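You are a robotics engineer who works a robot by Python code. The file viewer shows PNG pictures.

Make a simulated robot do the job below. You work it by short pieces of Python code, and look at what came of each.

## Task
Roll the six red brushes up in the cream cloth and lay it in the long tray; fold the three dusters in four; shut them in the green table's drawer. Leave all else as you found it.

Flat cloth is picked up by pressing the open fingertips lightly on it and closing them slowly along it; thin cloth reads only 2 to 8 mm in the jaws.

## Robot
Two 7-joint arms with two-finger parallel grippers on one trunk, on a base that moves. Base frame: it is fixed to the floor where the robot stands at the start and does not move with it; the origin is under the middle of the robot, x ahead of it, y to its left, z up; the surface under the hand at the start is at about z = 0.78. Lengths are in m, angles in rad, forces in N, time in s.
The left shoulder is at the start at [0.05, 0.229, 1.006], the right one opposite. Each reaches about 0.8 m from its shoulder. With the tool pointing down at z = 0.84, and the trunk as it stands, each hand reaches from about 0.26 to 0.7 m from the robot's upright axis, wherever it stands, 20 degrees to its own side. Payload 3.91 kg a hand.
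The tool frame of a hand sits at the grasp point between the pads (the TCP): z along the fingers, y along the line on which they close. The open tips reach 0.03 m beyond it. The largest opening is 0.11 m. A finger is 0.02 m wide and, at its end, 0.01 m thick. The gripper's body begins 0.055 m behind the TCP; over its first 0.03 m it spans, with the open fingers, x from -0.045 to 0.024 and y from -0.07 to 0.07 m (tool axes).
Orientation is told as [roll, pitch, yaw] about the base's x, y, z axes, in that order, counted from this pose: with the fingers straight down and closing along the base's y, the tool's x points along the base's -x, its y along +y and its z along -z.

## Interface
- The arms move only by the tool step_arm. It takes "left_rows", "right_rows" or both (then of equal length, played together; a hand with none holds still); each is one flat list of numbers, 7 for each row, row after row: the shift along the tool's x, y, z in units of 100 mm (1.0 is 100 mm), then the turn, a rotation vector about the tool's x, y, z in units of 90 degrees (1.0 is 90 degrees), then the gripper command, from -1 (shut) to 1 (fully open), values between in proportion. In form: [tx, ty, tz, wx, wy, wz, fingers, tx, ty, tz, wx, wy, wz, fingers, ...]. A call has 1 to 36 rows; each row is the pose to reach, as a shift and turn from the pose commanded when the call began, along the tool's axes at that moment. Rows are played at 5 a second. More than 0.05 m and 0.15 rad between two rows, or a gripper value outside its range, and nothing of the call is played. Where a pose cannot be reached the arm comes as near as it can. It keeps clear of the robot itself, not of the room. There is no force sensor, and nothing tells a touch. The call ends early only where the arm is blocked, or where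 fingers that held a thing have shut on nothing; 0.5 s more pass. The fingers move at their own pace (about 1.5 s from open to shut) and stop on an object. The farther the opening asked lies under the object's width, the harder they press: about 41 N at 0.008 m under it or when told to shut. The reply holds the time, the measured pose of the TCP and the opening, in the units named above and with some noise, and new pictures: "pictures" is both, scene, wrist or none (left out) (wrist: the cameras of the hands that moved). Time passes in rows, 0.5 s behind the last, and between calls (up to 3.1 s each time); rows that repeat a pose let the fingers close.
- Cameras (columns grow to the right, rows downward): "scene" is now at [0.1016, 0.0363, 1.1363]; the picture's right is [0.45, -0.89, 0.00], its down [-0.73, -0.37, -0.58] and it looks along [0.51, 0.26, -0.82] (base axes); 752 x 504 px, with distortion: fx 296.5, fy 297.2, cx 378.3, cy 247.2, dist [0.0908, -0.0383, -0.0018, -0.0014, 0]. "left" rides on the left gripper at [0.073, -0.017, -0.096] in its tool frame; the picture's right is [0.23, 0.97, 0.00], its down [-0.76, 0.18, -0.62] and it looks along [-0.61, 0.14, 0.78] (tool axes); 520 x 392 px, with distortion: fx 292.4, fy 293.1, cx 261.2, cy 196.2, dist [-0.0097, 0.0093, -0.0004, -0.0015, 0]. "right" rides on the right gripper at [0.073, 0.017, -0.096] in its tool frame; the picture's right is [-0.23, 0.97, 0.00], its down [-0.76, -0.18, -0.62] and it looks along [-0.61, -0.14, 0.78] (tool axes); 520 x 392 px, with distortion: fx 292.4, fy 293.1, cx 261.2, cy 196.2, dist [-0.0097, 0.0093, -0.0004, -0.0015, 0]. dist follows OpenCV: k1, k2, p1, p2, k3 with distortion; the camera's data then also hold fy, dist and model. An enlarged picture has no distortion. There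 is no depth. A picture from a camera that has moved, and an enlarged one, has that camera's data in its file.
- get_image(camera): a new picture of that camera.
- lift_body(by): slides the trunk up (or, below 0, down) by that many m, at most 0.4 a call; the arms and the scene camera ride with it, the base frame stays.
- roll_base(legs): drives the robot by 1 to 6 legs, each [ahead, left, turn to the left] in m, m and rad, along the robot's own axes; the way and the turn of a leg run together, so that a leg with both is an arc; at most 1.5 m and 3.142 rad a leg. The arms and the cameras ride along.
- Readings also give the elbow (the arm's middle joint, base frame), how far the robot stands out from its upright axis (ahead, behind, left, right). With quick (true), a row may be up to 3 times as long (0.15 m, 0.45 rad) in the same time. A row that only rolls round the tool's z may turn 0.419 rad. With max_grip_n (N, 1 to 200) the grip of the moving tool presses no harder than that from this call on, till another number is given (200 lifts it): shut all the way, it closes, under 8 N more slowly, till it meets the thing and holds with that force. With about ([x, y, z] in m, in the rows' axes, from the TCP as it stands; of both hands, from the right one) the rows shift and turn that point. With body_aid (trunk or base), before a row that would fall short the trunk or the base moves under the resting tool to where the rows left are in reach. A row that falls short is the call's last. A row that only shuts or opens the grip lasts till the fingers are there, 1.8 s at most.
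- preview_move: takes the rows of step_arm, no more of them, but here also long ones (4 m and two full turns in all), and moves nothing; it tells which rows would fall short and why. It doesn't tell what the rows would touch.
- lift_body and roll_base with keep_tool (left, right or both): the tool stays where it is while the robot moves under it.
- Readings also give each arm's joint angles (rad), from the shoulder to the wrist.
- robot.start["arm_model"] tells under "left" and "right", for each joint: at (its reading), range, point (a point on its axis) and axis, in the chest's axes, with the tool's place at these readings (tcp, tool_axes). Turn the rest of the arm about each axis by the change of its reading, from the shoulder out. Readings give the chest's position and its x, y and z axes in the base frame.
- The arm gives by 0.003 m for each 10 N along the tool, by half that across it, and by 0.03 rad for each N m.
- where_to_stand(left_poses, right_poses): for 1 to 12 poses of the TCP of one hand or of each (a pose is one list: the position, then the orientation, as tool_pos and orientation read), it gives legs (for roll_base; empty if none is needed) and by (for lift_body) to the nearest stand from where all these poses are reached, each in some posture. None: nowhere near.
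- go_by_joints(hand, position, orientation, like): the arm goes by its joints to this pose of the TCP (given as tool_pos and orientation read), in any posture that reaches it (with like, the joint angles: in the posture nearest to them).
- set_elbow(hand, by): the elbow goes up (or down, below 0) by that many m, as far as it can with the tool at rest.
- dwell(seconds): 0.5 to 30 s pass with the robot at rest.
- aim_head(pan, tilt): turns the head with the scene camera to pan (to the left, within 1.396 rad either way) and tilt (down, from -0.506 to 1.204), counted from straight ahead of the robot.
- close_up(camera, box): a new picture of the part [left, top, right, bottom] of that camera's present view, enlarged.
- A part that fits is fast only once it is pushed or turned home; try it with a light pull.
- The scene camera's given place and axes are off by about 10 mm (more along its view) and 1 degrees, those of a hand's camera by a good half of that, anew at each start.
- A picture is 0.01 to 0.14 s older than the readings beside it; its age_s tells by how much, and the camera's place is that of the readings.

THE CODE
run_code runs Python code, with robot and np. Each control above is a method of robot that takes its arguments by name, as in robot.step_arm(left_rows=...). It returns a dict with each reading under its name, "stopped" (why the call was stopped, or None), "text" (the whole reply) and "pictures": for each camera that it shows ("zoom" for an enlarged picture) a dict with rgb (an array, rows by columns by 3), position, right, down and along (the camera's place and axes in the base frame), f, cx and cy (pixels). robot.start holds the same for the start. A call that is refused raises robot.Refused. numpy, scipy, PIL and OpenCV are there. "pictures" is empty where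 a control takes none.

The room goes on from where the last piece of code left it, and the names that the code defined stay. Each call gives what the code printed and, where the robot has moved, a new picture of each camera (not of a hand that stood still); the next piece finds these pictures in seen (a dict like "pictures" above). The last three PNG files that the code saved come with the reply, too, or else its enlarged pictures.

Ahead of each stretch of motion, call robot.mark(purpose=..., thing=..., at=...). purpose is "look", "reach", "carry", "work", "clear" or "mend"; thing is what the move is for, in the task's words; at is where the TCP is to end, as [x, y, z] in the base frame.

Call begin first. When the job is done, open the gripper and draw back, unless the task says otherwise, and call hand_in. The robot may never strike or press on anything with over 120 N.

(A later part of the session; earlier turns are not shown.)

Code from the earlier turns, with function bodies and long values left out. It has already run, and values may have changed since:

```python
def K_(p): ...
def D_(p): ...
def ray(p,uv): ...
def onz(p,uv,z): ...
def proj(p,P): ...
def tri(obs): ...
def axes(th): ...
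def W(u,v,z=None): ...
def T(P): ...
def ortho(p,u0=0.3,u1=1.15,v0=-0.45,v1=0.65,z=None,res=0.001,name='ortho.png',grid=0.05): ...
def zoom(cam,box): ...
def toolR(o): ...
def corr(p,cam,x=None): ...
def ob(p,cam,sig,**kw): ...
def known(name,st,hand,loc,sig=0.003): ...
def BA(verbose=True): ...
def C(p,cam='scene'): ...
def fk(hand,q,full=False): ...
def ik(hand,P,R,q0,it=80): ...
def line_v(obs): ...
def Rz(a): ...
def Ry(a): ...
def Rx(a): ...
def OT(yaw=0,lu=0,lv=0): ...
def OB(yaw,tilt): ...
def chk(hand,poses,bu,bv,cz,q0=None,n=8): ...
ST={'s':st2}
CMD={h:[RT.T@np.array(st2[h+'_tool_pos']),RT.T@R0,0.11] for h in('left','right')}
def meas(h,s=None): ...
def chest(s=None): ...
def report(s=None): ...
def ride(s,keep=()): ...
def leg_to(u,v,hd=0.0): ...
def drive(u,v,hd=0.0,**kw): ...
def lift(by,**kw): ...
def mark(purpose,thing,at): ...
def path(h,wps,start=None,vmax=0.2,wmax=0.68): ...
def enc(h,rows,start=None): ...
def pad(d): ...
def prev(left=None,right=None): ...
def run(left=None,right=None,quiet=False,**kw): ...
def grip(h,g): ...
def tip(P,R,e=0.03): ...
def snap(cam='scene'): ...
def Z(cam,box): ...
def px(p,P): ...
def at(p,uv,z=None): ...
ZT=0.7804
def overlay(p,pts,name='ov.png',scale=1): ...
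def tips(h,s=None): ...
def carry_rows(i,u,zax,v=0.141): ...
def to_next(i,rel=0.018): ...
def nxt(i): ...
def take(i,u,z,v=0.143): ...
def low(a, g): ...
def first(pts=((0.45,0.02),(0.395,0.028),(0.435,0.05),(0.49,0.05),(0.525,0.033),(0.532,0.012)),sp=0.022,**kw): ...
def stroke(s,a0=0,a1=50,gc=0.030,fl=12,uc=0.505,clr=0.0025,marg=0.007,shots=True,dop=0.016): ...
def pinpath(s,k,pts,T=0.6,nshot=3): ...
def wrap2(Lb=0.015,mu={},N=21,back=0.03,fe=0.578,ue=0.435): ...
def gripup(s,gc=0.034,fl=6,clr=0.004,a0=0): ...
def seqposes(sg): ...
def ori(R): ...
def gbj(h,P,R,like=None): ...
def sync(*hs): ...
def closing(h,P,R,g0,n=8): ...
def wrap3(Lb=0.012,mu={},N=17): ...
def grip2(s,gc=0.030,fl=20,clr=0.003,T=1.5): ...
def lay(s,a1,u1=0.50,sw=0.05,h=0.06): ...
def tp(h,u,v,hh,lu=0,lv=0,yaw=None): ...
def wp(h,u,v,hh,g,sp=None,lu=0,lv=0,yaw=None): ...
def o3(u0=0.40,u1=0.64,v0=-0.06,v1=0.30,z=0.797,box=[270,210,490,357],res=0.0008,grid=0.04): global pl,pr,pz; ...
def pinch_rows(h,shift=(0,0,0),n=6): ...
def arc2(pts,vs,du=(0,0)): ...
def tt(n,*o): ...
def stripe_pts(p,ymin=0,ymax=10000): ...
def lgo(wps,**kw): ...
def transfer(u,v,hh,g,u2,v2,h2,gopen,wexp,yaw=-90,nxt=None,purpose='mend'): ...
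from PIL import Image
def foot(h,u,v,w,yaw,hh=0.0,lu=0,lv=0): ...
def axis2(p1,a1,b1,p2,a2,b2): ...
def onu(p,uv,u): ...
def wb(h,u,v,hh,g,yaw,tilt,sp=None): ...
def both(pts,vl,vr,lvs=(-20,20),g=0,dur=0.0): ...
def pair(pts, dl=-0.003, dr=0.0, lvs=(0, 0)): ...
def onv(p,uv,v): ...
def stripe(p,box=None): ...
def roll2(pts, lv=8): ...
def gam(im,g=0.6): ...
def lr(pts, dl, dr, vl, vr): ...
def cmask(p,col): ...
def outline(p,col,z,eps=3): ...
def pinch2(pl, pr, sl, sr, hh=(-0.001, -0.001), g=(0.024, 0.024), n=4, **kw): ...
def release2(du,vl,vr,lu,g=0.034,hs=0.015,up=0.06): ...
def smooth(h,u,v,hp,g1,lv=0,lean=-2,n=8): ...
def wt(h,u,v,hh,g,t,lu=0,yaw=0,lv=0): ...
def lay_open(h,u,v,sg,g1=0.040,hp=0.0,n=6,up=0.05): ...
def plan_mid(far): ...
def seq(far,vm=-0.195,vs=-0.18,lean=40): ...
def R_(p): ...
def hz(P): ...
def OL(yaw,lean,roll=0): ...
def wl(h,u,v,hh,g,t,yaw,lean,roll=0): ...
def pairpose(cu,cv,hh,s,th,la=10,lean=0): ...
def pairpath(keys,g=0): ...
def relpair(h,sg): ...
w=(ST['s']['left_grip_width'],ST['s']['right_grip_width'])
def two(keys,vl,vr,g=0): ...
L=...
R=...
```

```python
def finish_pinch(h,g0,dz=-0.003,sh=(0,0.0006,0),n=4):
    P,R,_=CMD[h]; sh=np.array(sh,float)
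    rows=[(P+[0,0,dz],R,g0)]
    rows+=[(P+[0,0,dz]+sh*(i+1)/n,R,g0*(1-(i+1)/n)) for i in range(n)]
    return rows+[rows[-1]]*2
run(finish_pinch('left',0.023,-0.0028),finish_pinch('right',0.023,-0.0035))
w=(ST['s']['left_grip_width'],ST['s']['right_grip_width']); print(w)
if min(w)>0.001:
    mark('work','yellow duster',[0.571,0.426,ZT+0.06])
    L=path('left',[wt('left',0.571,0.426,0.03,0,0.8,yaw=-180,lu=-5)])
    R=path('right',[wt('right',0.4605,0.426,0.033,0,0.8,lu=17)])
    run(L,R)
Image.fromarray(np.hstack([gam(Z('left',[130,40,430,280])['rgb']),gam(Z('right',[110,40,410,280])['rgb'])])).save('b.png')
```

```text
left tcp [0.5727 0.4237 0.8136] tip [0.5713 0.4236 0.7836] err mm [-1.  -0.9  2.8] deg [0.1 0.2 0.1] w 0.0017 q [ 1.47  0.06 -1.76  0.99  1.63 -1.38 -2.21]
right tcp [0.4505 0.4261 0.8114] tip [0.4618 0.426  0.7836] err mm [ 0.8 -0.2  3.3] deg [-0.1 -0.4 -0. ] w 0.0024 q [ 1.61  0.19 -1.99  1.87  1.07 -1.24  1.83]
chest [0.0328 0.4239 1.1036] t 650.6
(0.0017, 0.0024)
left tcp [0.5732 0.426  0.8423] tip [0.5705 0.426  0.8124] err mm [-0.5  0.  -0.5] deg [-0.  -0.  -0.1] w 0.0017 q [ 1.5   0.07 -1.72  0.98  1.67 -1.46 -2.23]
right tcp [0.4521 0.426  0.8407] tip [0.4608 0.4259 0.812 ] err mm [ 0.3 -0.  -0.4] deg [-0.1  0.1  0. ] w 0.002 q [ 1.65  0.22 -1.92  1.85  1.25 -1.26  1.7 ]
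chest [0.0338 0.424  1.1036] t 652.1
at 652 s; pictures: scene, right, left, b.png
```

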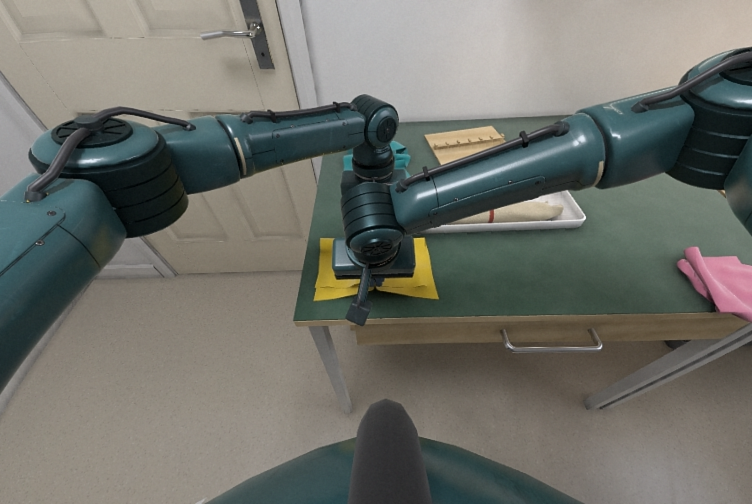

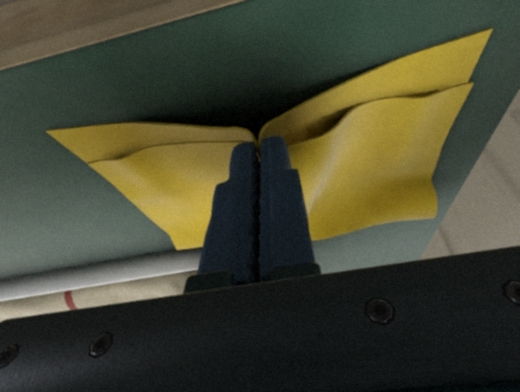

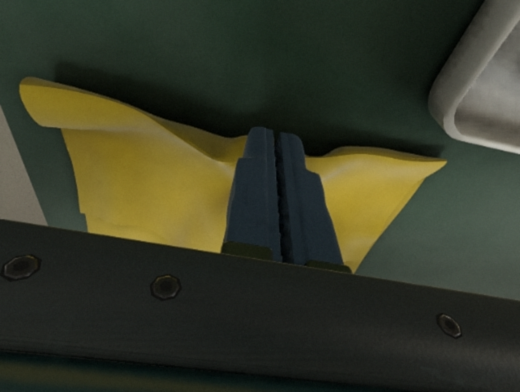

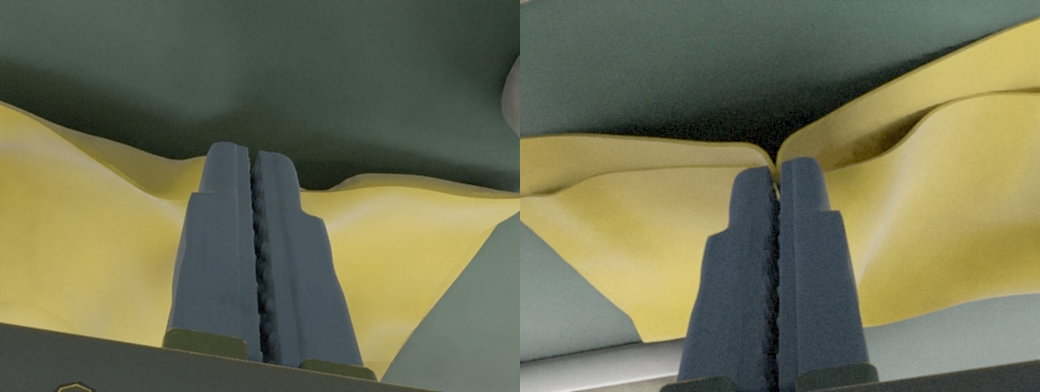

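```python
mark('work','yellow duster',[0.52,0.48,ZT+0.17])
L,R=pairpath([(0.516,0.426,0.085,0.112,0,11,0,0.9),(0.516,0.426,0.135,0.113,10,9,0,0.8),(0.52,0.425,0.145,0.113,50,9,5,1.1),(0.53,0.424,0.145,0.113,90,9,22,1.2)])
if prev(L,R):
    run(L,R)
    zs=Z('scene',[290,150,470,310]); Image.fromarray(gam(zs['rgb'])).save('a.png')
```

```text
20 rows: every row is in reach
left tcp [0.5192 0.4848 0.9553] tip [0.5302 0.4801 0.9278] err mm [ 0.3 -0.4 -0.1] deg [-0.   0.1  0. ] w 0.0017 q [ 1.78  0.56 -1.74  1.89  1.38 -1.22 -0.21]
right tcp [0.5199 0.3627 0.9511] tip [0.531  0.3675 0.9236] err mm [ 1.  -0.1 -0.8] deg [ 0.1 -0.  -0.2] w 0.002 q [ 1.79  0.53 -1.76  1.87  1.38 -1.2  -0.21]
chest [0.0338 0.424  1.1036] t 656.7
at 657 s; pictures: scene, right, left, a.png
```

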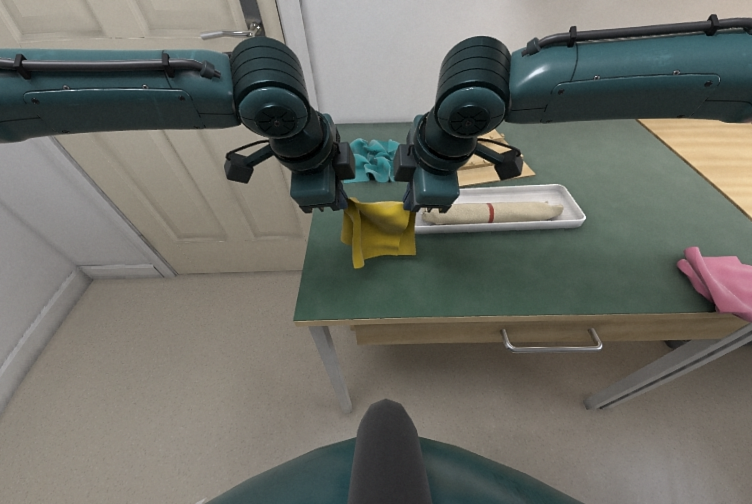

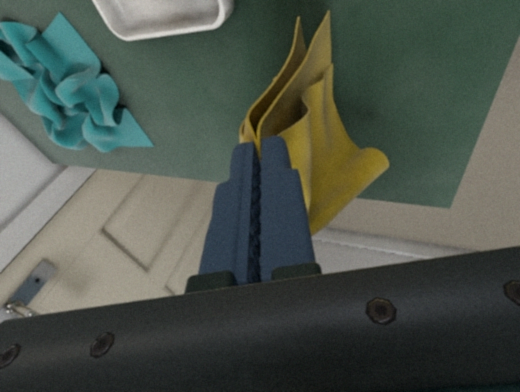

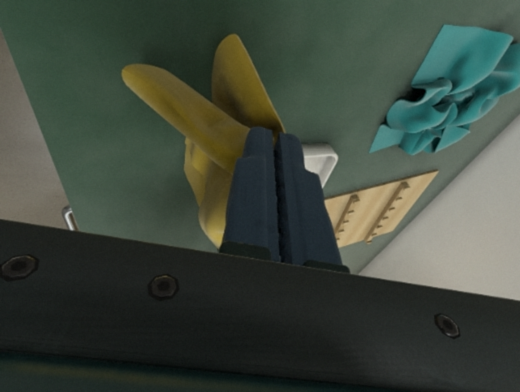

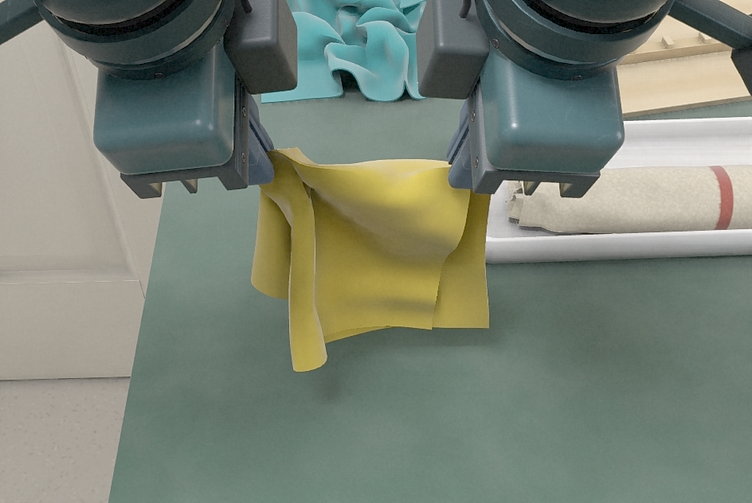

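```python
pl=snap('left'); pr=snap('right')
tt('near tube',(zs,(306,371)),(pl,(125,71)),(pr,(386,160)))
tt('far tube',(zs,(256,288)),(pl,(233,36)))
tt('inner near corner',(zs,(489,327)),(pr,(329,11)))
tt('outer near corner',(zs,(432,328)),(pr,(331,64)))
zr=Z('right',[220,0,420,240]); Image.fromarray(gam(zr['rgb'])).save('b.png')
zl=Z('left',[110,20,310,260]); Image.fromarray(gam(zl['rgb'])).save('c.png')
```

```text
near tube [0.4744 0.457 ] h 0.0472 res 4.0
far tube [0.5372 0.489 ] h 0.0534 res 1.6
inner near corner [0.5206 0.3497] h 0.0256 res 3.8
outer near corner [0.5211 0.3844] h 0.0255 res 3.3
at 658 s; pictures: b.png, c.png
```

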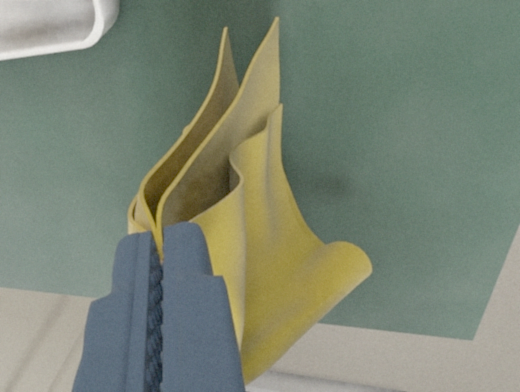

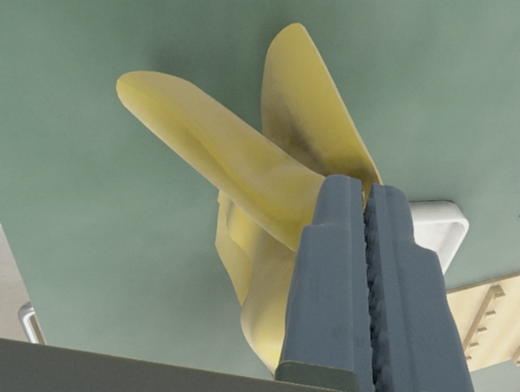

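```python
mark('carry','yellow duster',[0.53,0.28,ZT+0.15])
drive(0.03,0.215)
L,R=pairpath([(0.552,0.235,0.125,0.114,90,9,46,1.0)])
if prev(L,R):
    run(L,R)
    zs=Z('scene',[290,150,470,310]); Image.fromarray(gam(zs['rgb'])).save('a.png')
    pl=snap('left'); pr=snap('right')
```

```text
left tcp [0.515  0.2792 0.9553] tip [0.5261 0.2745 0.9278] err mm [ 0.7 -0.2 -0.2] deg [-0.1  0.1 -0. ] w 0.0017 q [ 1.78  0.56 -1.74  1.89  1.38 -1.22 -0.21]
right tcp [0.5156 0.1573 0.9509] tip [0.5267 0.162  0.9234] err mm [ 0.2  0.3 -1.1] deg [-0.1  0.   0.2] w 0.002 q [ 1.79  0.53 -1.76  1.87  1.39 -1.2  -0.22]
chest [0.0297 0.2144 1.1037] t 660.3
5 rows: every row is in reach
left tcp [0.5309 0.2952 0.9285] tip [0.5523 0.2905 0.908 ] err mm [ 0.3 -1.5  0. ] deg [-0.1 -0.2 -0.2] w 0.0017 q [ 1.69  0.64 -1.86  2.09  0.7  -1.16  0.09]
right tcp [0.5305 0.1738 0.9241] tip [0.5518 0.1787 0.9035] err mm [-0.2  0.5 -0.9] deg [-0.1  0.1  0.4] w 0.002 q [ 1.7   0.49 -1.88  2.02  0.71 -1.18  0.16]
chest [0.0299 0.2137 1.1038] t 662.3
at 664 s; pictures: scene, right, left, a.png
```

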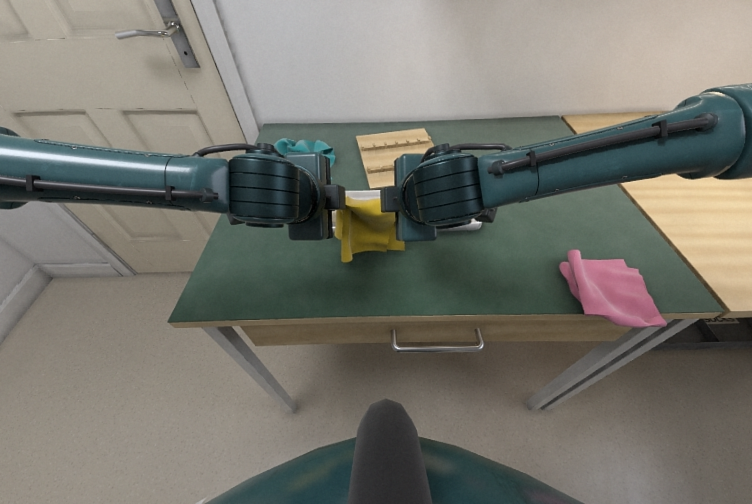

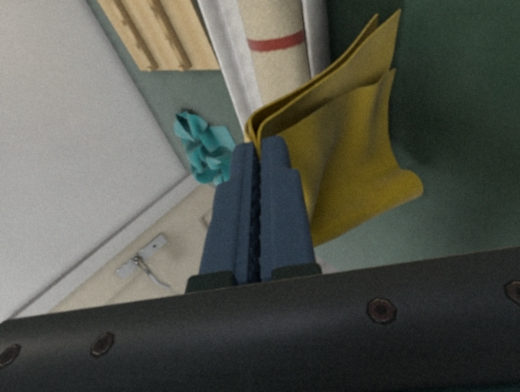

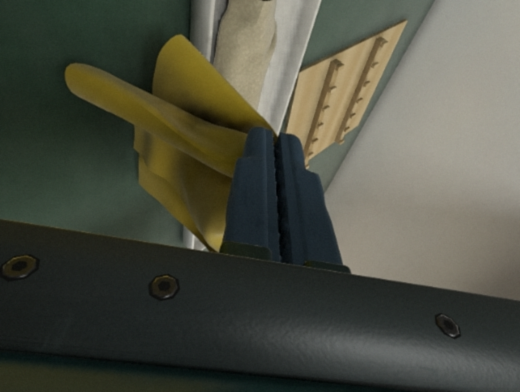

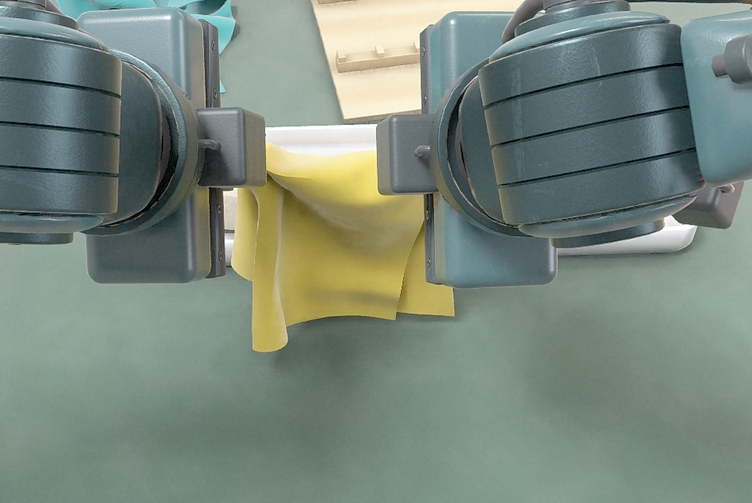

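```python
tt('near tube',(zs,(268,351)),(pl,(68,72)),(pr,(421,184)))
tt('near tube s-l',(zs,(256,350)),(pl,(68,70)))
tt('near tube s-r',(zs,(280,350)),(pr,(421,184)))
tt('inner near corner',(zs,(454,316)),(pr,(400,9)))
tt('outer near corner',(zs,(395,319)),(pr,(394,69)))
```

```text
near tube [0.5081 0.2755] h 0.0168 res 5.2
near tube s-l [0.5017 0.2841] h 0.0326 res 0.4
near tube s-r [0.5088 0.2709] h 0.0186 res 2.6
inner near corner [0.5502 0.162 ] h -0.0028 res 3.2
outer near corner [0.5513 0.2003] h -0.0059 res 3.1
at 664 s; pictures: none, as the robot has not moved
```

```python
mark('carry','yellow duster',[0.378,0.245,ZT+0.035])
L,R=pairpath([(0.552,0.215,0.106,0.114,90,9,46,0.5),(0.532,0.188,0.102,0.114,90,9,46,0.5),(0.498,0.178,0.097,0.114,90,9,46,0.5),(0.462,0.18,0.082,0.114,90,9,46,0.5),(0.43,0.183,0.052,0.114,90,9,45,0.5),(0.399,0.185,0.012,0.114,90,9,44,0.8)])
if prev(L,R):
    run(L,R)
    zs=Z('scene',[310,230,470,350]); Image.fromarray(gam(zs['rgb'],0.8)).save('a.png')
```

```text
17 rows: every row is in reach
left tcp [0.3783 0.2455 0.8162] tip [0.3988 0.2407 0.7948] err mm [-0.1 -1.2 -0. ] deg [-0.1  0.1 -0.2] w 0.0017 q [ 1.39  0.36 -2.06  2.31  0.31 -1.56  0.54]
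right tcp [0.3781 0.1229 0.8119] tip [0.3987 0.1276 0.7906] err mm [-0.3 -0.4 -0.8] deg [-0.1 -0.2  0.1] w 0.002 q [ 1.39  0.6  -2.13  2.41  0.18 -1.47  0.48]
chest [0.0299 0.2138 1.1042] t 667.4
at 667 s; pictures: scene, right, left, a.png
```

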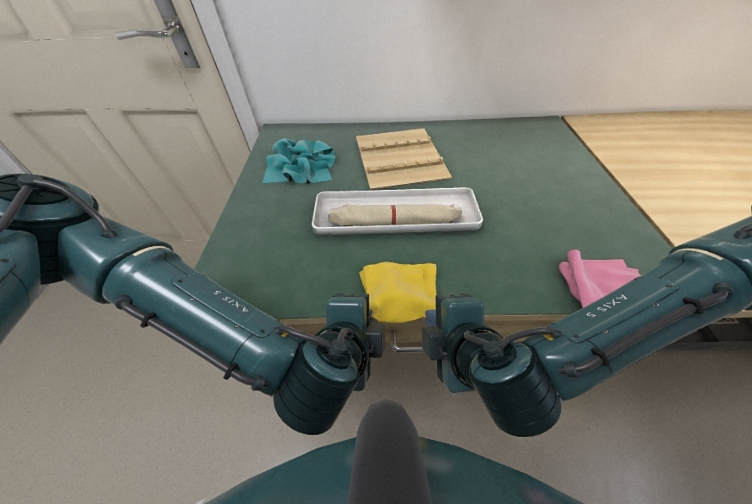

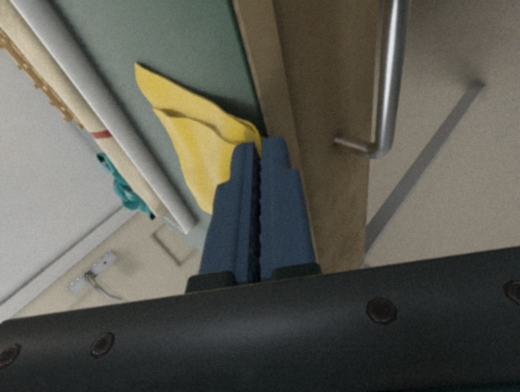

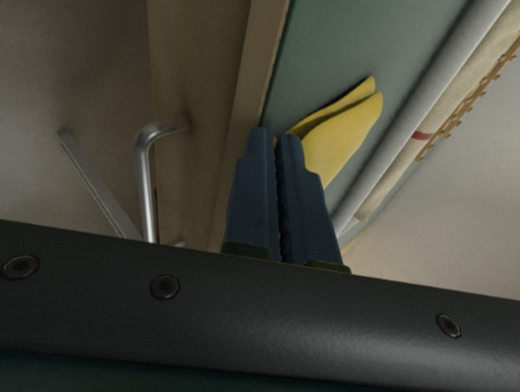

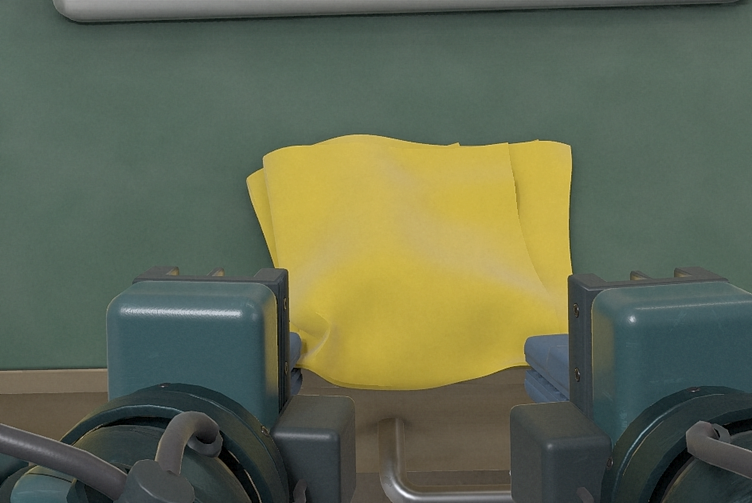

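```python
mark('clear','yellow duster',[0.39,0.31,ZT+0.07])
def relpair(h,sg,vc,hs=0.057):
    return path(h,[wp(h,0.398,vc+sg*hs,0.010,0.026,('t',0.7),lu=44,lv=-sg*9),wp(h,0.392,vc+sg*(hs+0.04),0.016,0.030,('t',0.7),lu=42,lv=-sg*9),wp(h,0.42,vc+sg*(hs+0.07),0.06,0.034,('t',0.7),lu=32,lv=-sg*6)])
L=relpair('left',1,0.185); R=relpair('right',-1,0.185)
L+=path('left',[wt('left',0.50,0.345,0.10,0.036,1.2,lu=24,yaw=-45),wt('left',0.60,0.355,0.11,0.036,1.2,lu=22,yaw=0)],start=L[-1])
R+=path('right',[wt('right',0.50,0.04,0.10,0.036,1.2,lu=24,yaw=45),wt('right',0.60,0.06,0.11,0.036,1.2,lu=22,yaw=0)],start=R[-1])
if prev(L,R):
    run(L,R,quiet=True)
    zs=Z('scene',[320,240,480,350]); Image.fromarray(gam(zs['rgb'],0.8)).save('a.png')
    print(outline(zs,'yellow',ZT+0.005,3))
    mark('reach','teal duster',[0.68,0.56,ZT+0.14])
    drive(0.11,0.42)
    zs=Z('scene',[320,135,440,215]); Image.fromarray(gam(zs['rgb'],0.8)).save('b.png')
```

```text
23 rows: every row is in reach
[((193, 148), [0.4967, 0.2531]), ((221, 247), [0.4486, 0.2408]), ((229, 254), [0.4453, 0.2377]), ((232, 279), [0.4342, 0.2364]), ((241, 294), [0.4275, 0.2329]), ((215, 341), [0.4079, 0.2425]), ((245, 368), [0.3967, 0.2313]), ((260, 375), [0.3938, 0.2259]), ((306, 383), [0.3903, 0.2092]), ((419, 379), [0.391, 0.1681]), ((523, 382), [0.389, 0.1307]), ((528, 377), [0.3909, 0.1286]), ((544, 383), [0.3884, 0.1232]), ((550, 381), [0.3892, 0.1209]), ((556, 351), [0.401, 0.117]), ((556, 320), [0.4138, 0.1151]), ((541, 224), [0.4561, 0.1148]), ((541, 176), [0.479, 0.1116]), ((546, 150), [0.4919, 0.1078]), ((542, 113), [0.511, 0.1067]), ((515, 107), [0.5145, 0.1176]), ((401, 113), [0.5126, 0.1659]), ((307, 101), [0.5201, 0.2052]), ((224, 117), [0.5124, 0.2404]), ((212, 124), [0.5089, 0.2454]), ((213, 136), [0.5026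, 0.2449])]
left tcp [0.6688 0.5569 0.9205] tip [0.6799 0.5568 0.8926] err mm [ 0.4 -0.7 -0.3] deg [-0.1  0.3 -0.2] w 0.0364 q [ 1.57  0.6  -1.59  1.63  1.24 -1.36  1.06]
right tcp [0.6682 0.2626 0.9166] tip [0.6795 0.2625 0.8888] err mm [ 0.3  0.1 -0.6] deg [-0.3 -0.   0. ] w 0.0354 q [ 1.66  0.62 -1.73  1.64  1.29 -1.27  1.08]
chest [0.1093 0.4173 1.1042] t 675.0
at 675 s; pictures: scene, right, left, a.png, b.png
```

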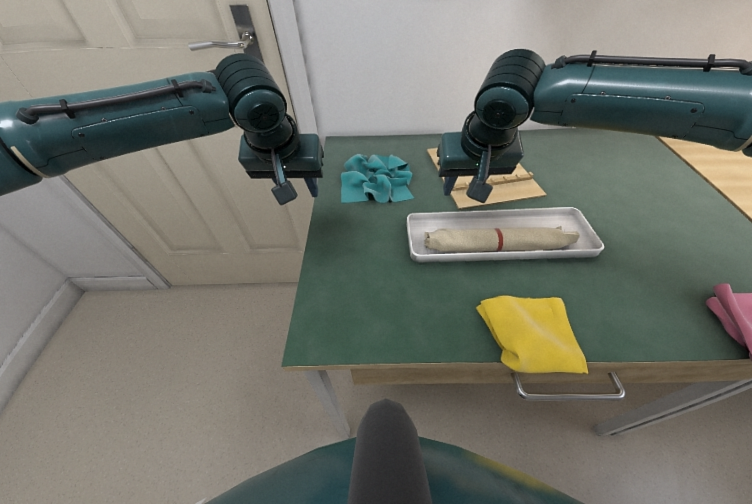

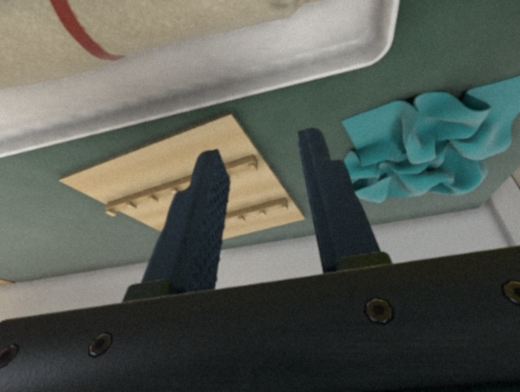

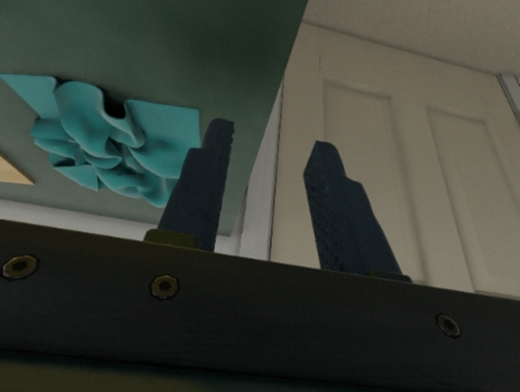

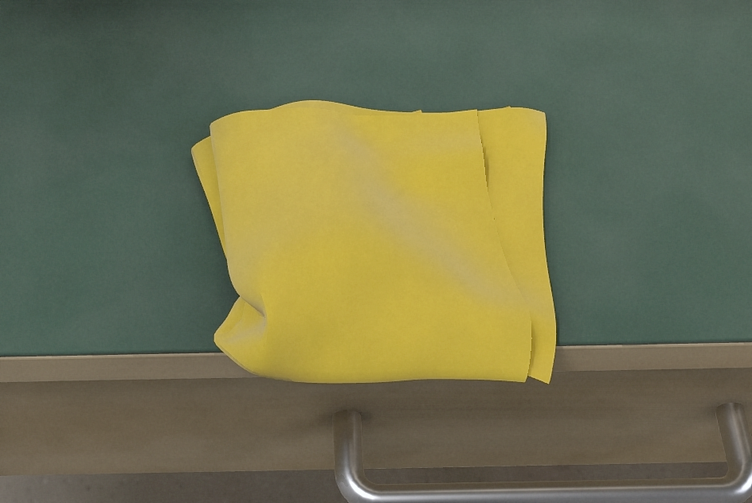

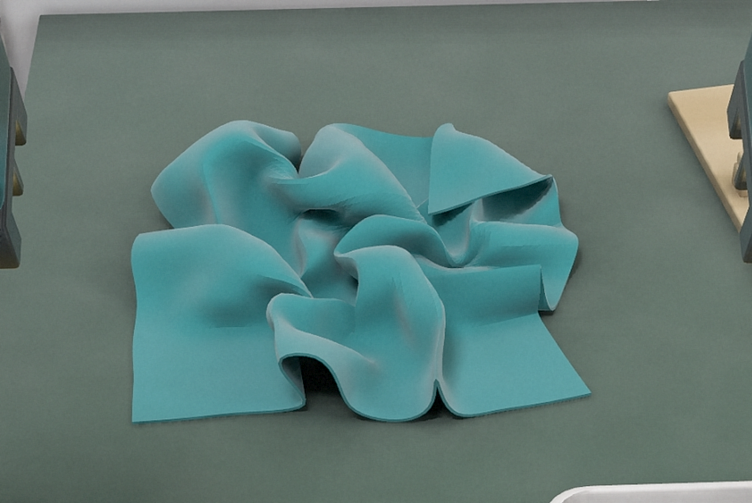

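```python
pl=snap('left'); pr=snap('right')
for n,uv in dict(L=(133,421),L2=(134,330),Ln=(220,414),Ln2=(300,408),R=(591,393),R2=(565,352),R3=(539,313),Rn=(520,405),Rn2=(465,415)).items(): print(n,at(zs,uv,ZT+0.001).round(4))
zl=Z('left',[0,50,220,220]); zr=Z('right',[320,60,520,215])
Image.fromarray(gam(zl['rgb'],0.6)).save('a.png'); Image.fromarray(gam(zr['rgb'],0.7)).save('b.png')
print('l',at(pl,(199,110),ZT+0.001).round(4),'r',at(pr,(342,121),ZT+0.001).round(4))
tt('L',(zs,(133,421)),(pl,(199,110))); tt('R',(zs,(591,393)),(pr,(342,121)))
ortho(zs,0.74,1.0,0.28,0.57,res=0.0004,name='c.png')
```

```text
L [0.7835 0.5056 0.7814]
L2 [0.8387 0.5089 0.7814]
Ln [0.7864 0.4728 0.7814]
Ln2 [0.7888 0.4425 0.7814]
R [0.7936 0.3315 0.7814]
R2 [0.8185 0.3393 0.7814]
R3 [0.8434 0.3475 0.7814]
Rn [0.7875 0.359  0.7814]
Rn2 [0.7825 0.3801 0.7814]
l [0.7842 0.5068 0.7814] r [0.7872 0.328  0.7814]
L [0.7878 0.5063] h -0.0025 res 0.1
R [0.7988 0.3302] h -0.0062 res 2.2
at 675 s; pictures: a.png, b.png, c.png
```

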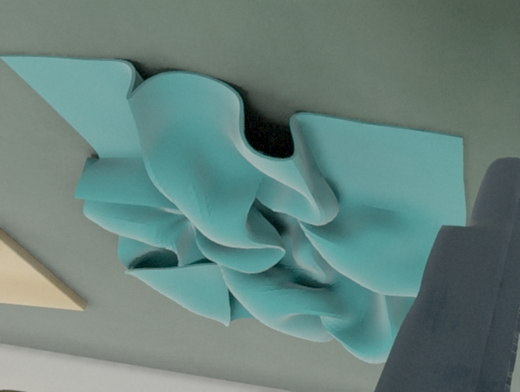

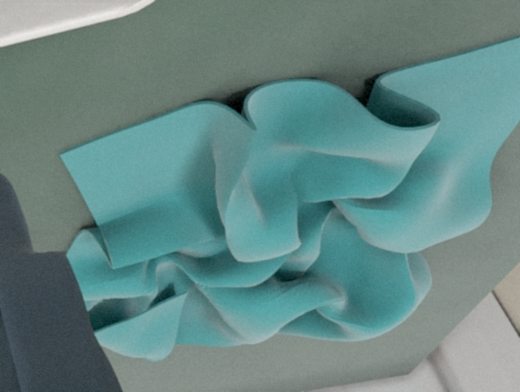

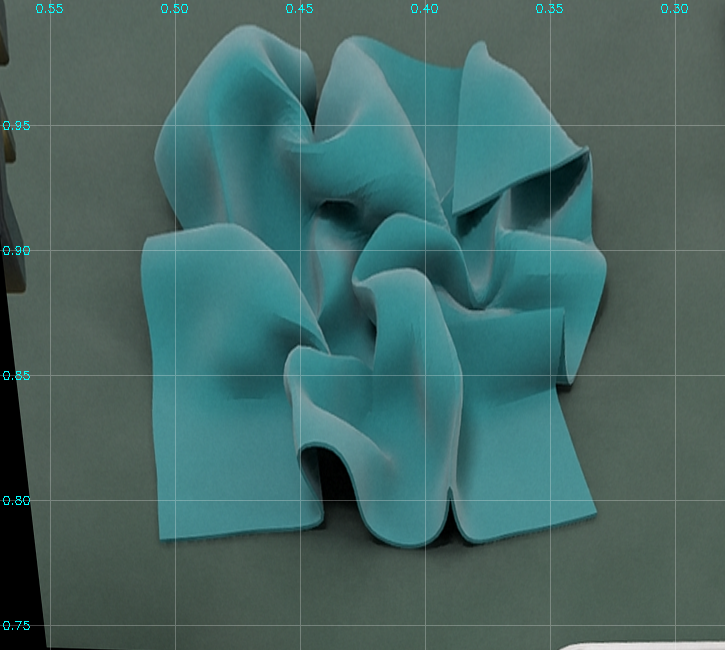

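```python
mark('reach','teal duster',[0.788,0.479,ZT+0.03])
L=path('left',[wt('left',0.775,0.495,0.05,0.036,0.9,lu=21),wt('left',0.798,0.479,0.018,0.036,0.6,lu=20),wt('left',0.798,0.479,0.0004,0.036,0.7,lu=20)])
R=path('right',[wl('right',0.75,0.285,0.075,0.036,1.0,10,21),wl('right',0.785,0.305,0.045,0.036,1.2,14,20)])
L2=path('left',[wt('left',0.79,0.525,0.02,0.0,1.0,lu=20)],start=L[-1]); R2=path('right',[wl('right',0.80,0.357,0.0004,0.036,1.0,14,20)],start=R[-1])
prev(L+L2,R+R2)
if prev(L,R):
    run(L,R)
    Image.fromarray(np.hstack([gam(Z('left',[150,40,410,240])['rgb']),gam(Z('right',[200,40,460,240])['rgb'])])).save('b.png')
```

```text
16 rows: every row is in reach
11 rows: every row is in reach
left tcp [0.7872 0.4782 0.8151] tip [0.7975 0.478  0.7869] err mm [-0.5 -0.8  3.6] deg [-0.2  0.  -0.4] w 0.0364 q [ 1.37 -0.01 -1.55  0.55  1.25 -1.12  0.63]
right tcp [0.775  0.3032 0.8525] tip [0.7849 0.3055 0.8243] err mm [-0.1  0.7 -0.1] deg [-0.4  0.  -0.2] w 0.0354 q [ 1.48  0.26 -1.66  0.89  1.41 -1.11  0.44]
chest [0.1083 0.418  1.1042] t 677.5
at 678 s; pictures: scene, right, left, b.png
```

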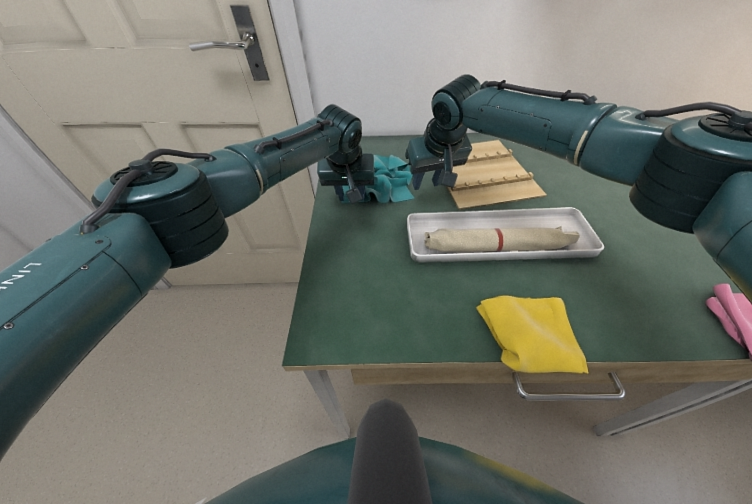

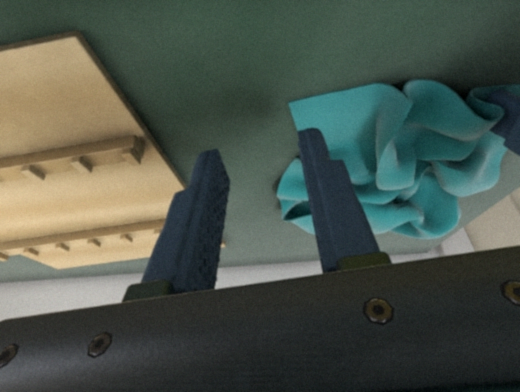

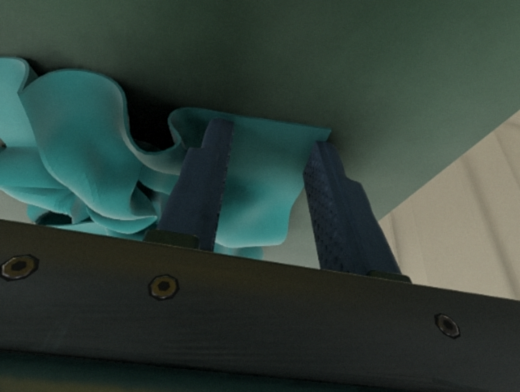

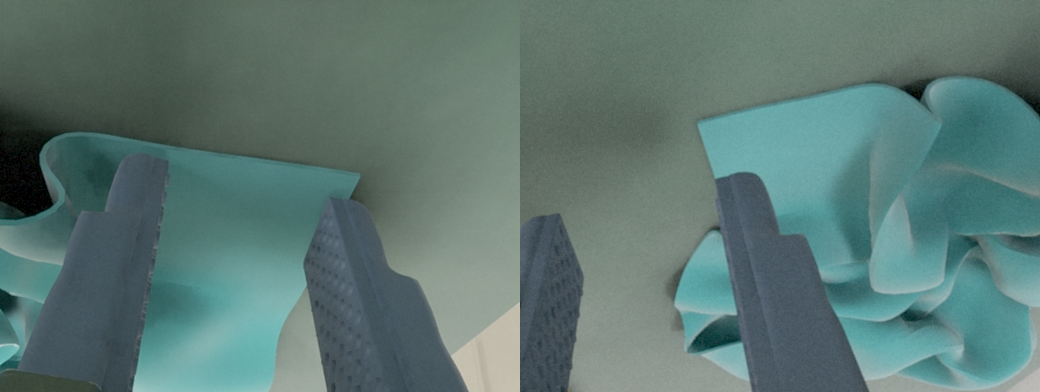

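```python
def safe_pinch(shl=None,shr=None,n=6):
    c0={h:(CMD[h][0].copy(),CMD[h][1].copy()) for h in CMD}
    sh=dict(left=shl,right=shr)
    try:
        run(*[pinch_rows(h,sh[h],n) if sh[h] is not None else None for h in ('left','right')],quiet=True)
    except RuntimeError:
        if 'held thing left' not in ST['s']['text']: raise
        rows={}
        for h in ('left','right'):
            if sh[h] is None: rows[h]=None; continue
            g=ST['s'][h+'_grip_width']; f=1-g/0.036; P,R=c0[h]; s=np.array(sh[h],float)
            rows[h]=[(P+s*(f+(1-f)*i/4),R,g*(1-i/4)) for i in range(5)]; rows[h]+=[rows[h][-1]]*2
        run(rows['left'],rows['right'],quiet=True)
    w=(ST['s']['left_grip_width'],ST['s']['right_grip_width']); print('w',w); return w
w=safe_pinch((0,0.014,0),None)
if w[0]>0.001:
    mark('work','teal duster',[0.785,0.52,ZT+0.05])
    run(path('left',[wt('left',0.796,0.518,0.018,0,0.7,lu=20)]),path('right',[wl('right',0.795,0.335,0.03,0.036,0.7,14,20)]))
    pr=snap('right'); zs=Z('scene',[320,135,440,215]); Image.fromarray(gam(zs['rgb'],0.8)).save('b.png')
    print(outline(pr,'teal',ZT+0.001,2)[:12])
```

```text
w (0.002, 0.0354)
left tcp [0.7854 0.5172 0.8281] tip [0.7955 0.5172 0.7998] err mm [-0.3 -0.8 -1. ] deg [ 0.   0.4 -0.1] w 0.002 q [ 1.4   0.13 -1.58  0.72  1.28 -1.15  0.66]
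right tcp [0.7853 0.3327 0.8364] tip [0.7953 0.335  0.8082] err mm [ 0.3  0.2 -1.2] deg [-0.3  0.  -0.2] w 0.0354 q [ 1.44  0.13 -1.64  0.72  1.41 -1.09  0.4 ]
chest [0.1092 0.418  1.1043] t 680.6
[((519, 71), [0.7698, 0.4648]), ((485, 64), [0.7655, 0.4445]), ((448, 64), [0.7651, 0.4261]), ((415, 68), [0.7668, 0.411]), ((379, 76), [0.7706, 0.3951]), ((369, 84), [0.775, 0.3917]), ((338, 83), [0.774, 0.376]), ((237, 109), [0.7882, 0.3265]), ((268, 168), [0.839, 0.3445]), ((279, 167), [0.8384, 0.3518]), ((278, 174), [0.8462, 0.3517]), ((272, 172), [0.8436, 0.3474])]
at 681 s; pictures: scene, right, left, b.png
```

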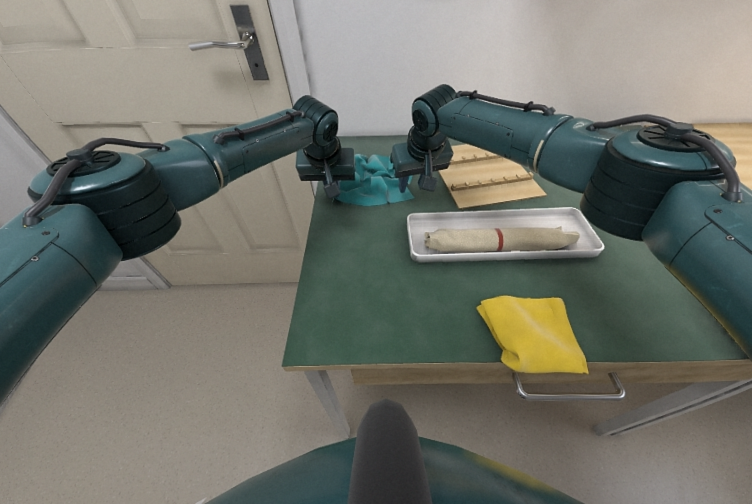

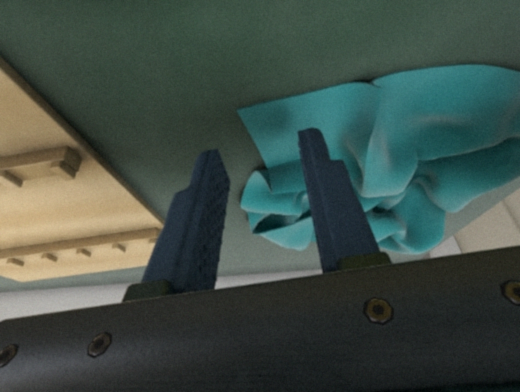

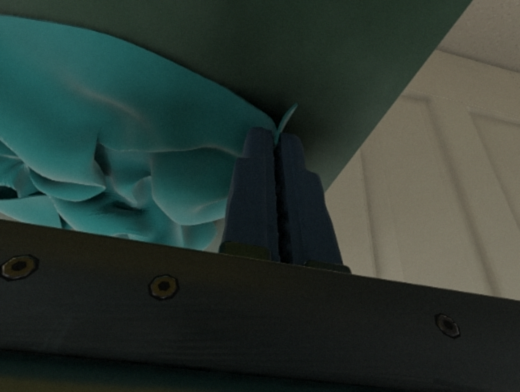

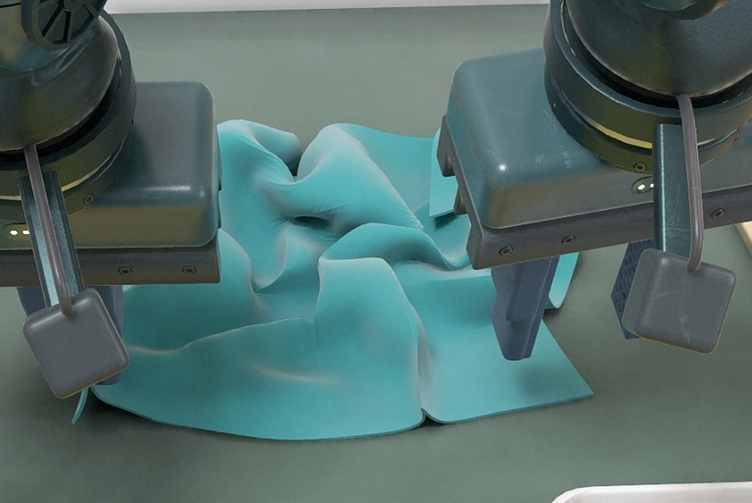

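```python
mark('reach','teal duster',[0.789,0.352,ZT+0.03])
R=path('right',[wl('right',0.798,0.3545,0.014,0.036,0.5,16,20),wl('right',0.798,0.3545,0.0004,0.036,0.6,16,20)])
if prev(None,R):
    run(None,R)
    Image.fromarray(gam(Z('right',[130,40,390,240])['rgb'])).save('b.png')
```

```text
6 rows: every row is in reach
left tcp [0.7851 0.5171 0.8285] tip [0.7951 0.5171 0.8002] err mm [-0.7 -0.9 -0.6] deg [ 0.   0.4 -0.1] w 0.002 q [ 1.4   0.13 -1.58  0.72  1.28 -1.15  0.66]
right tcp [0.7881 0.3521 0.8096] tip [0.7979 0.3548 0.7814] err mm [-0.1  0.4  1.6] deg [-0.3  0.   0.1] w 0.0354 q [ 1.38  0.02 -1.62  0.56  1.41 -1.05  0.3 ]
chest [0.1088 0.4179 1.1045] t 682.1
at 682 s; pictures: scene, right, b.png
```

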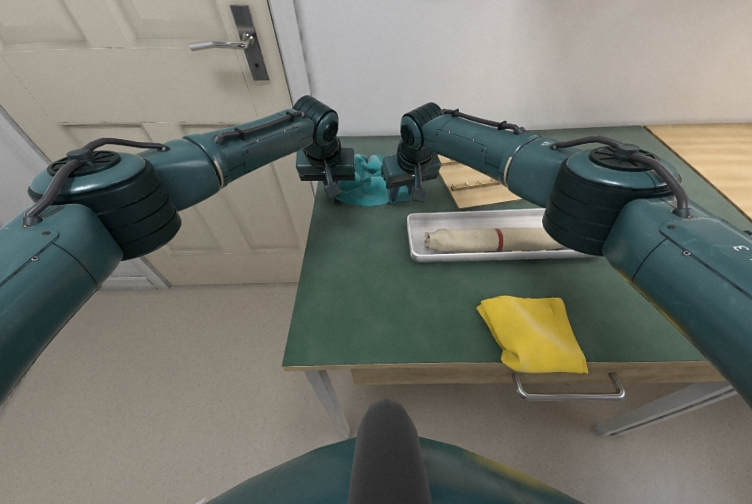

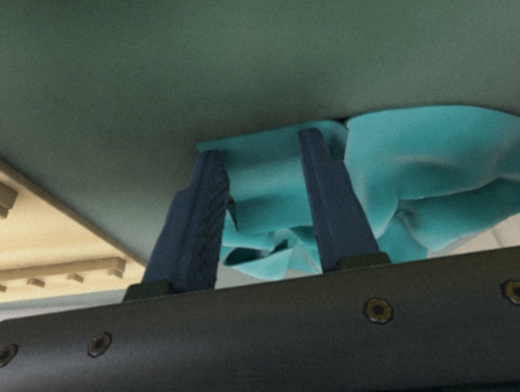

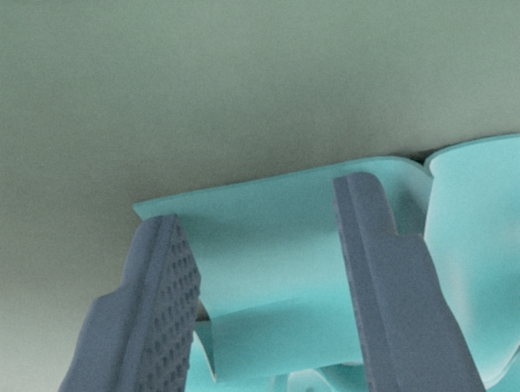

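```python
run(None,path('right',[wl('right',0.798,0.3545,-0.0014,0.036,0.2,16,20)]),quiet=True)
w=safe_pinch(None,(-0.0008,0.003,0))
if min(w)>0.001:
    mark('work','teal duster',[0.77,0.52,ZT+0.09])
    run(path('left',[wt('left',0.78,0.525,0.06,0,0.8,lu=17)]),path('right',[wl('right',0.782,0.355,0.06,0,0.8,6,17)]))
    zs=Z('scene',[320,125,440,215]); Image.fromarray(gam(zs['rgb'],0.8)).save('b.png')
```

```text
!! clock: 683.9
left_tool_pos: [0.6493, 0.68, 0.8281]
left_orientation: [0.0, -0.342, 0.225]
left_grip_width: 0.002
left_joint angles: [1.405, 0.134, -1.585, 0.723, 1.279, -1.147, 0.658]
left_elbow: [0.3041, 0.7549, 1.053]
right_tool_pos: [0.6892, 0.521, 0.8098]
right_orientation: [-0.009, -0.352, 0.513]
right_grip_width: 0.0231
right_joint angles: [1.382, 0.024, -1.621, 0.562, 1.403, -1.045, 0.3]
right_elbow: [0.406, 0.2989, 1.0449]
right joints allow a turn about the tool's z of: [2.618, -3.316]
trunk travel left (down, up): [-0.324, 0.179]
robot x, y, heading: [0.0113, 0.4315, 0.224]
stands out: [0.7, 0.3, 0.31, 0.3]
chest position: [0.0125, 0.4318, 1.1042]
chest axes: [[0.9752, 0.2213, 0.0003], [-0.2213, 0.9752, 0.0], [-0.0003, -0.0001, 1.0]]
head pan, tilt: [-0.002, 0.852]
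stopped in row 2 (right hand): the held thing left the tool; the commanded pose is now the measured one
w (0.002, 0.002)
left tcp [0.7709 0.5237 0.8705] tip [0.7796 0.5238 0.8418] err mm [-0.3 -1.3 -1.1] deg [ 0.2  0.1 -0.1] w 0.002 q [ 1.47  0.21 -1.55  0.86  1.31 -1.28  0.69]
right tcp [0.7739 0.3534 0.868 ] tip [0.7825 0.3544 0.8393] err mm [ 0.6 -0.7 -0.1] deg [0.1 0.3 0.2] w 0.002 q [ 1.48  0.07 -1.6   0.71  1.39 -1.23  0.56]
chest [0.1093 0.4179 1.1043] t 687.5
at 688 s; pictures: scene, right, left, b.png
```

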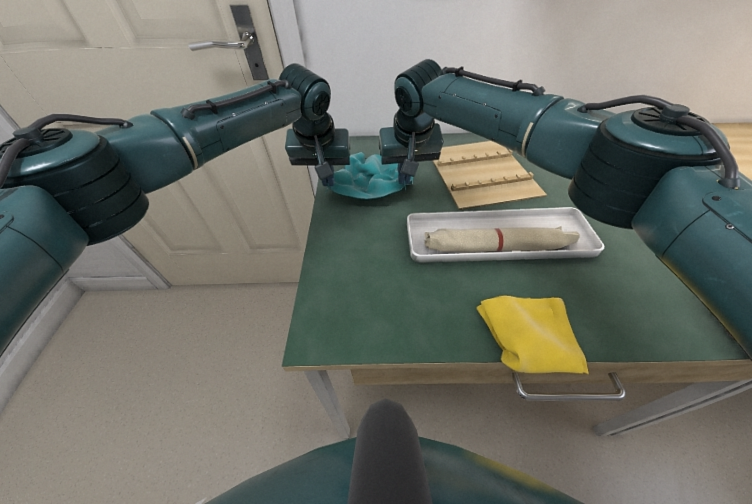

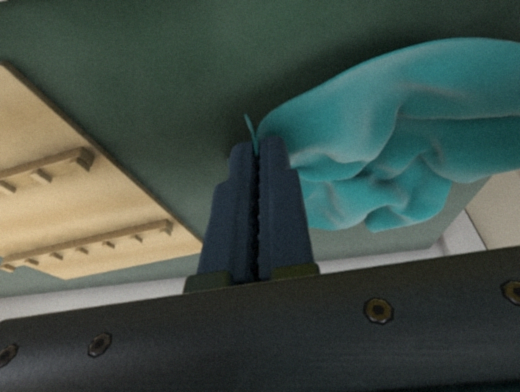

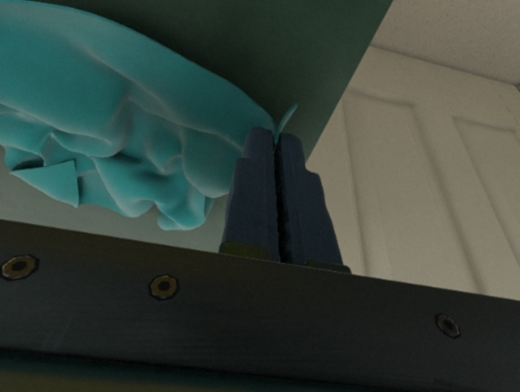

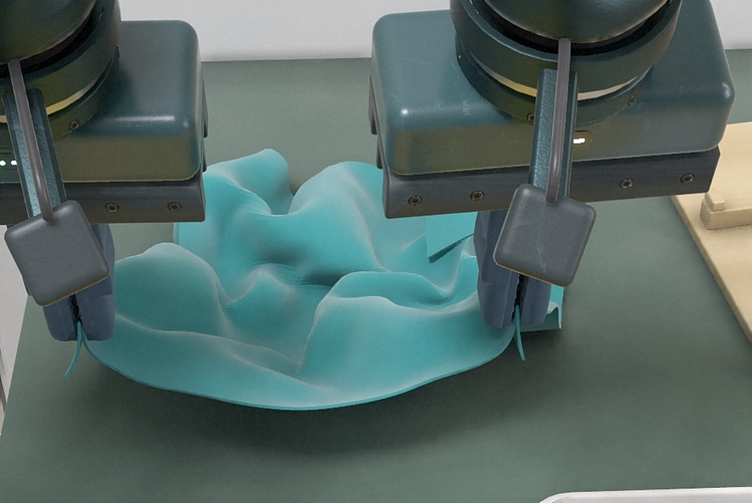

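```python
mark('work','teal duster',[0.52,0.51,ZT+0.34])
L=path('left',[wt('left',0.765,0.53,0.18,0,0.9,lu=17),wt('left',0.70,0.525,0.305,0,0.9,lu=12),wt('left',0.60,0.518,0.315,0,0.7,lu=0),wt('left',0.515,0.513,0.305,0,0.8,lu=-12)])
R=path('right',[wt('right',0.767,0.352,0.18,0,0.9,lu=17),wt('right',0.702,0.345,0.305,0,0.9,lu=12),wt('right',0.602,0.337,0.315,0,0.7,lu=0),wt('right',0.517,0.332,0.305,0,0.8,lu=-12)])
if prev(L,R):
    run(L,R,quiet=True)
    drive(0.032,0.42)
    zs=Z('scene',[250,100,510,340]); Image.fromarray(gam(zs['rgb'],0.7)).save('a.png')
```

```text
17 rows: every row is in reach
left tcp [0.4446 0.5153 1.1179] tip [0.4382 0.5152 1.0886] err mm [ 2.2 -0.8  0.5] deg [-0.1  0.3  0. ] w 0.002 q [ 2.08  0.46 -1.64  1.52  2.22 -1.84  1.13]
right tcp [0.4459 0.3347 1.1137] tip [0.4397 0.3348 1.0844] err mm [ 1.3 -0.4 -0.2] deg [ 0.1 -0.  -0. ] w 0.002 q [ 2.07  0.43 -1.64  1.51  2.21 -1.83  1.14]
chest [0.0306 0.4206 1.1045] t 693.2
at 694 s; pictures: scene, right, left, a.png
```

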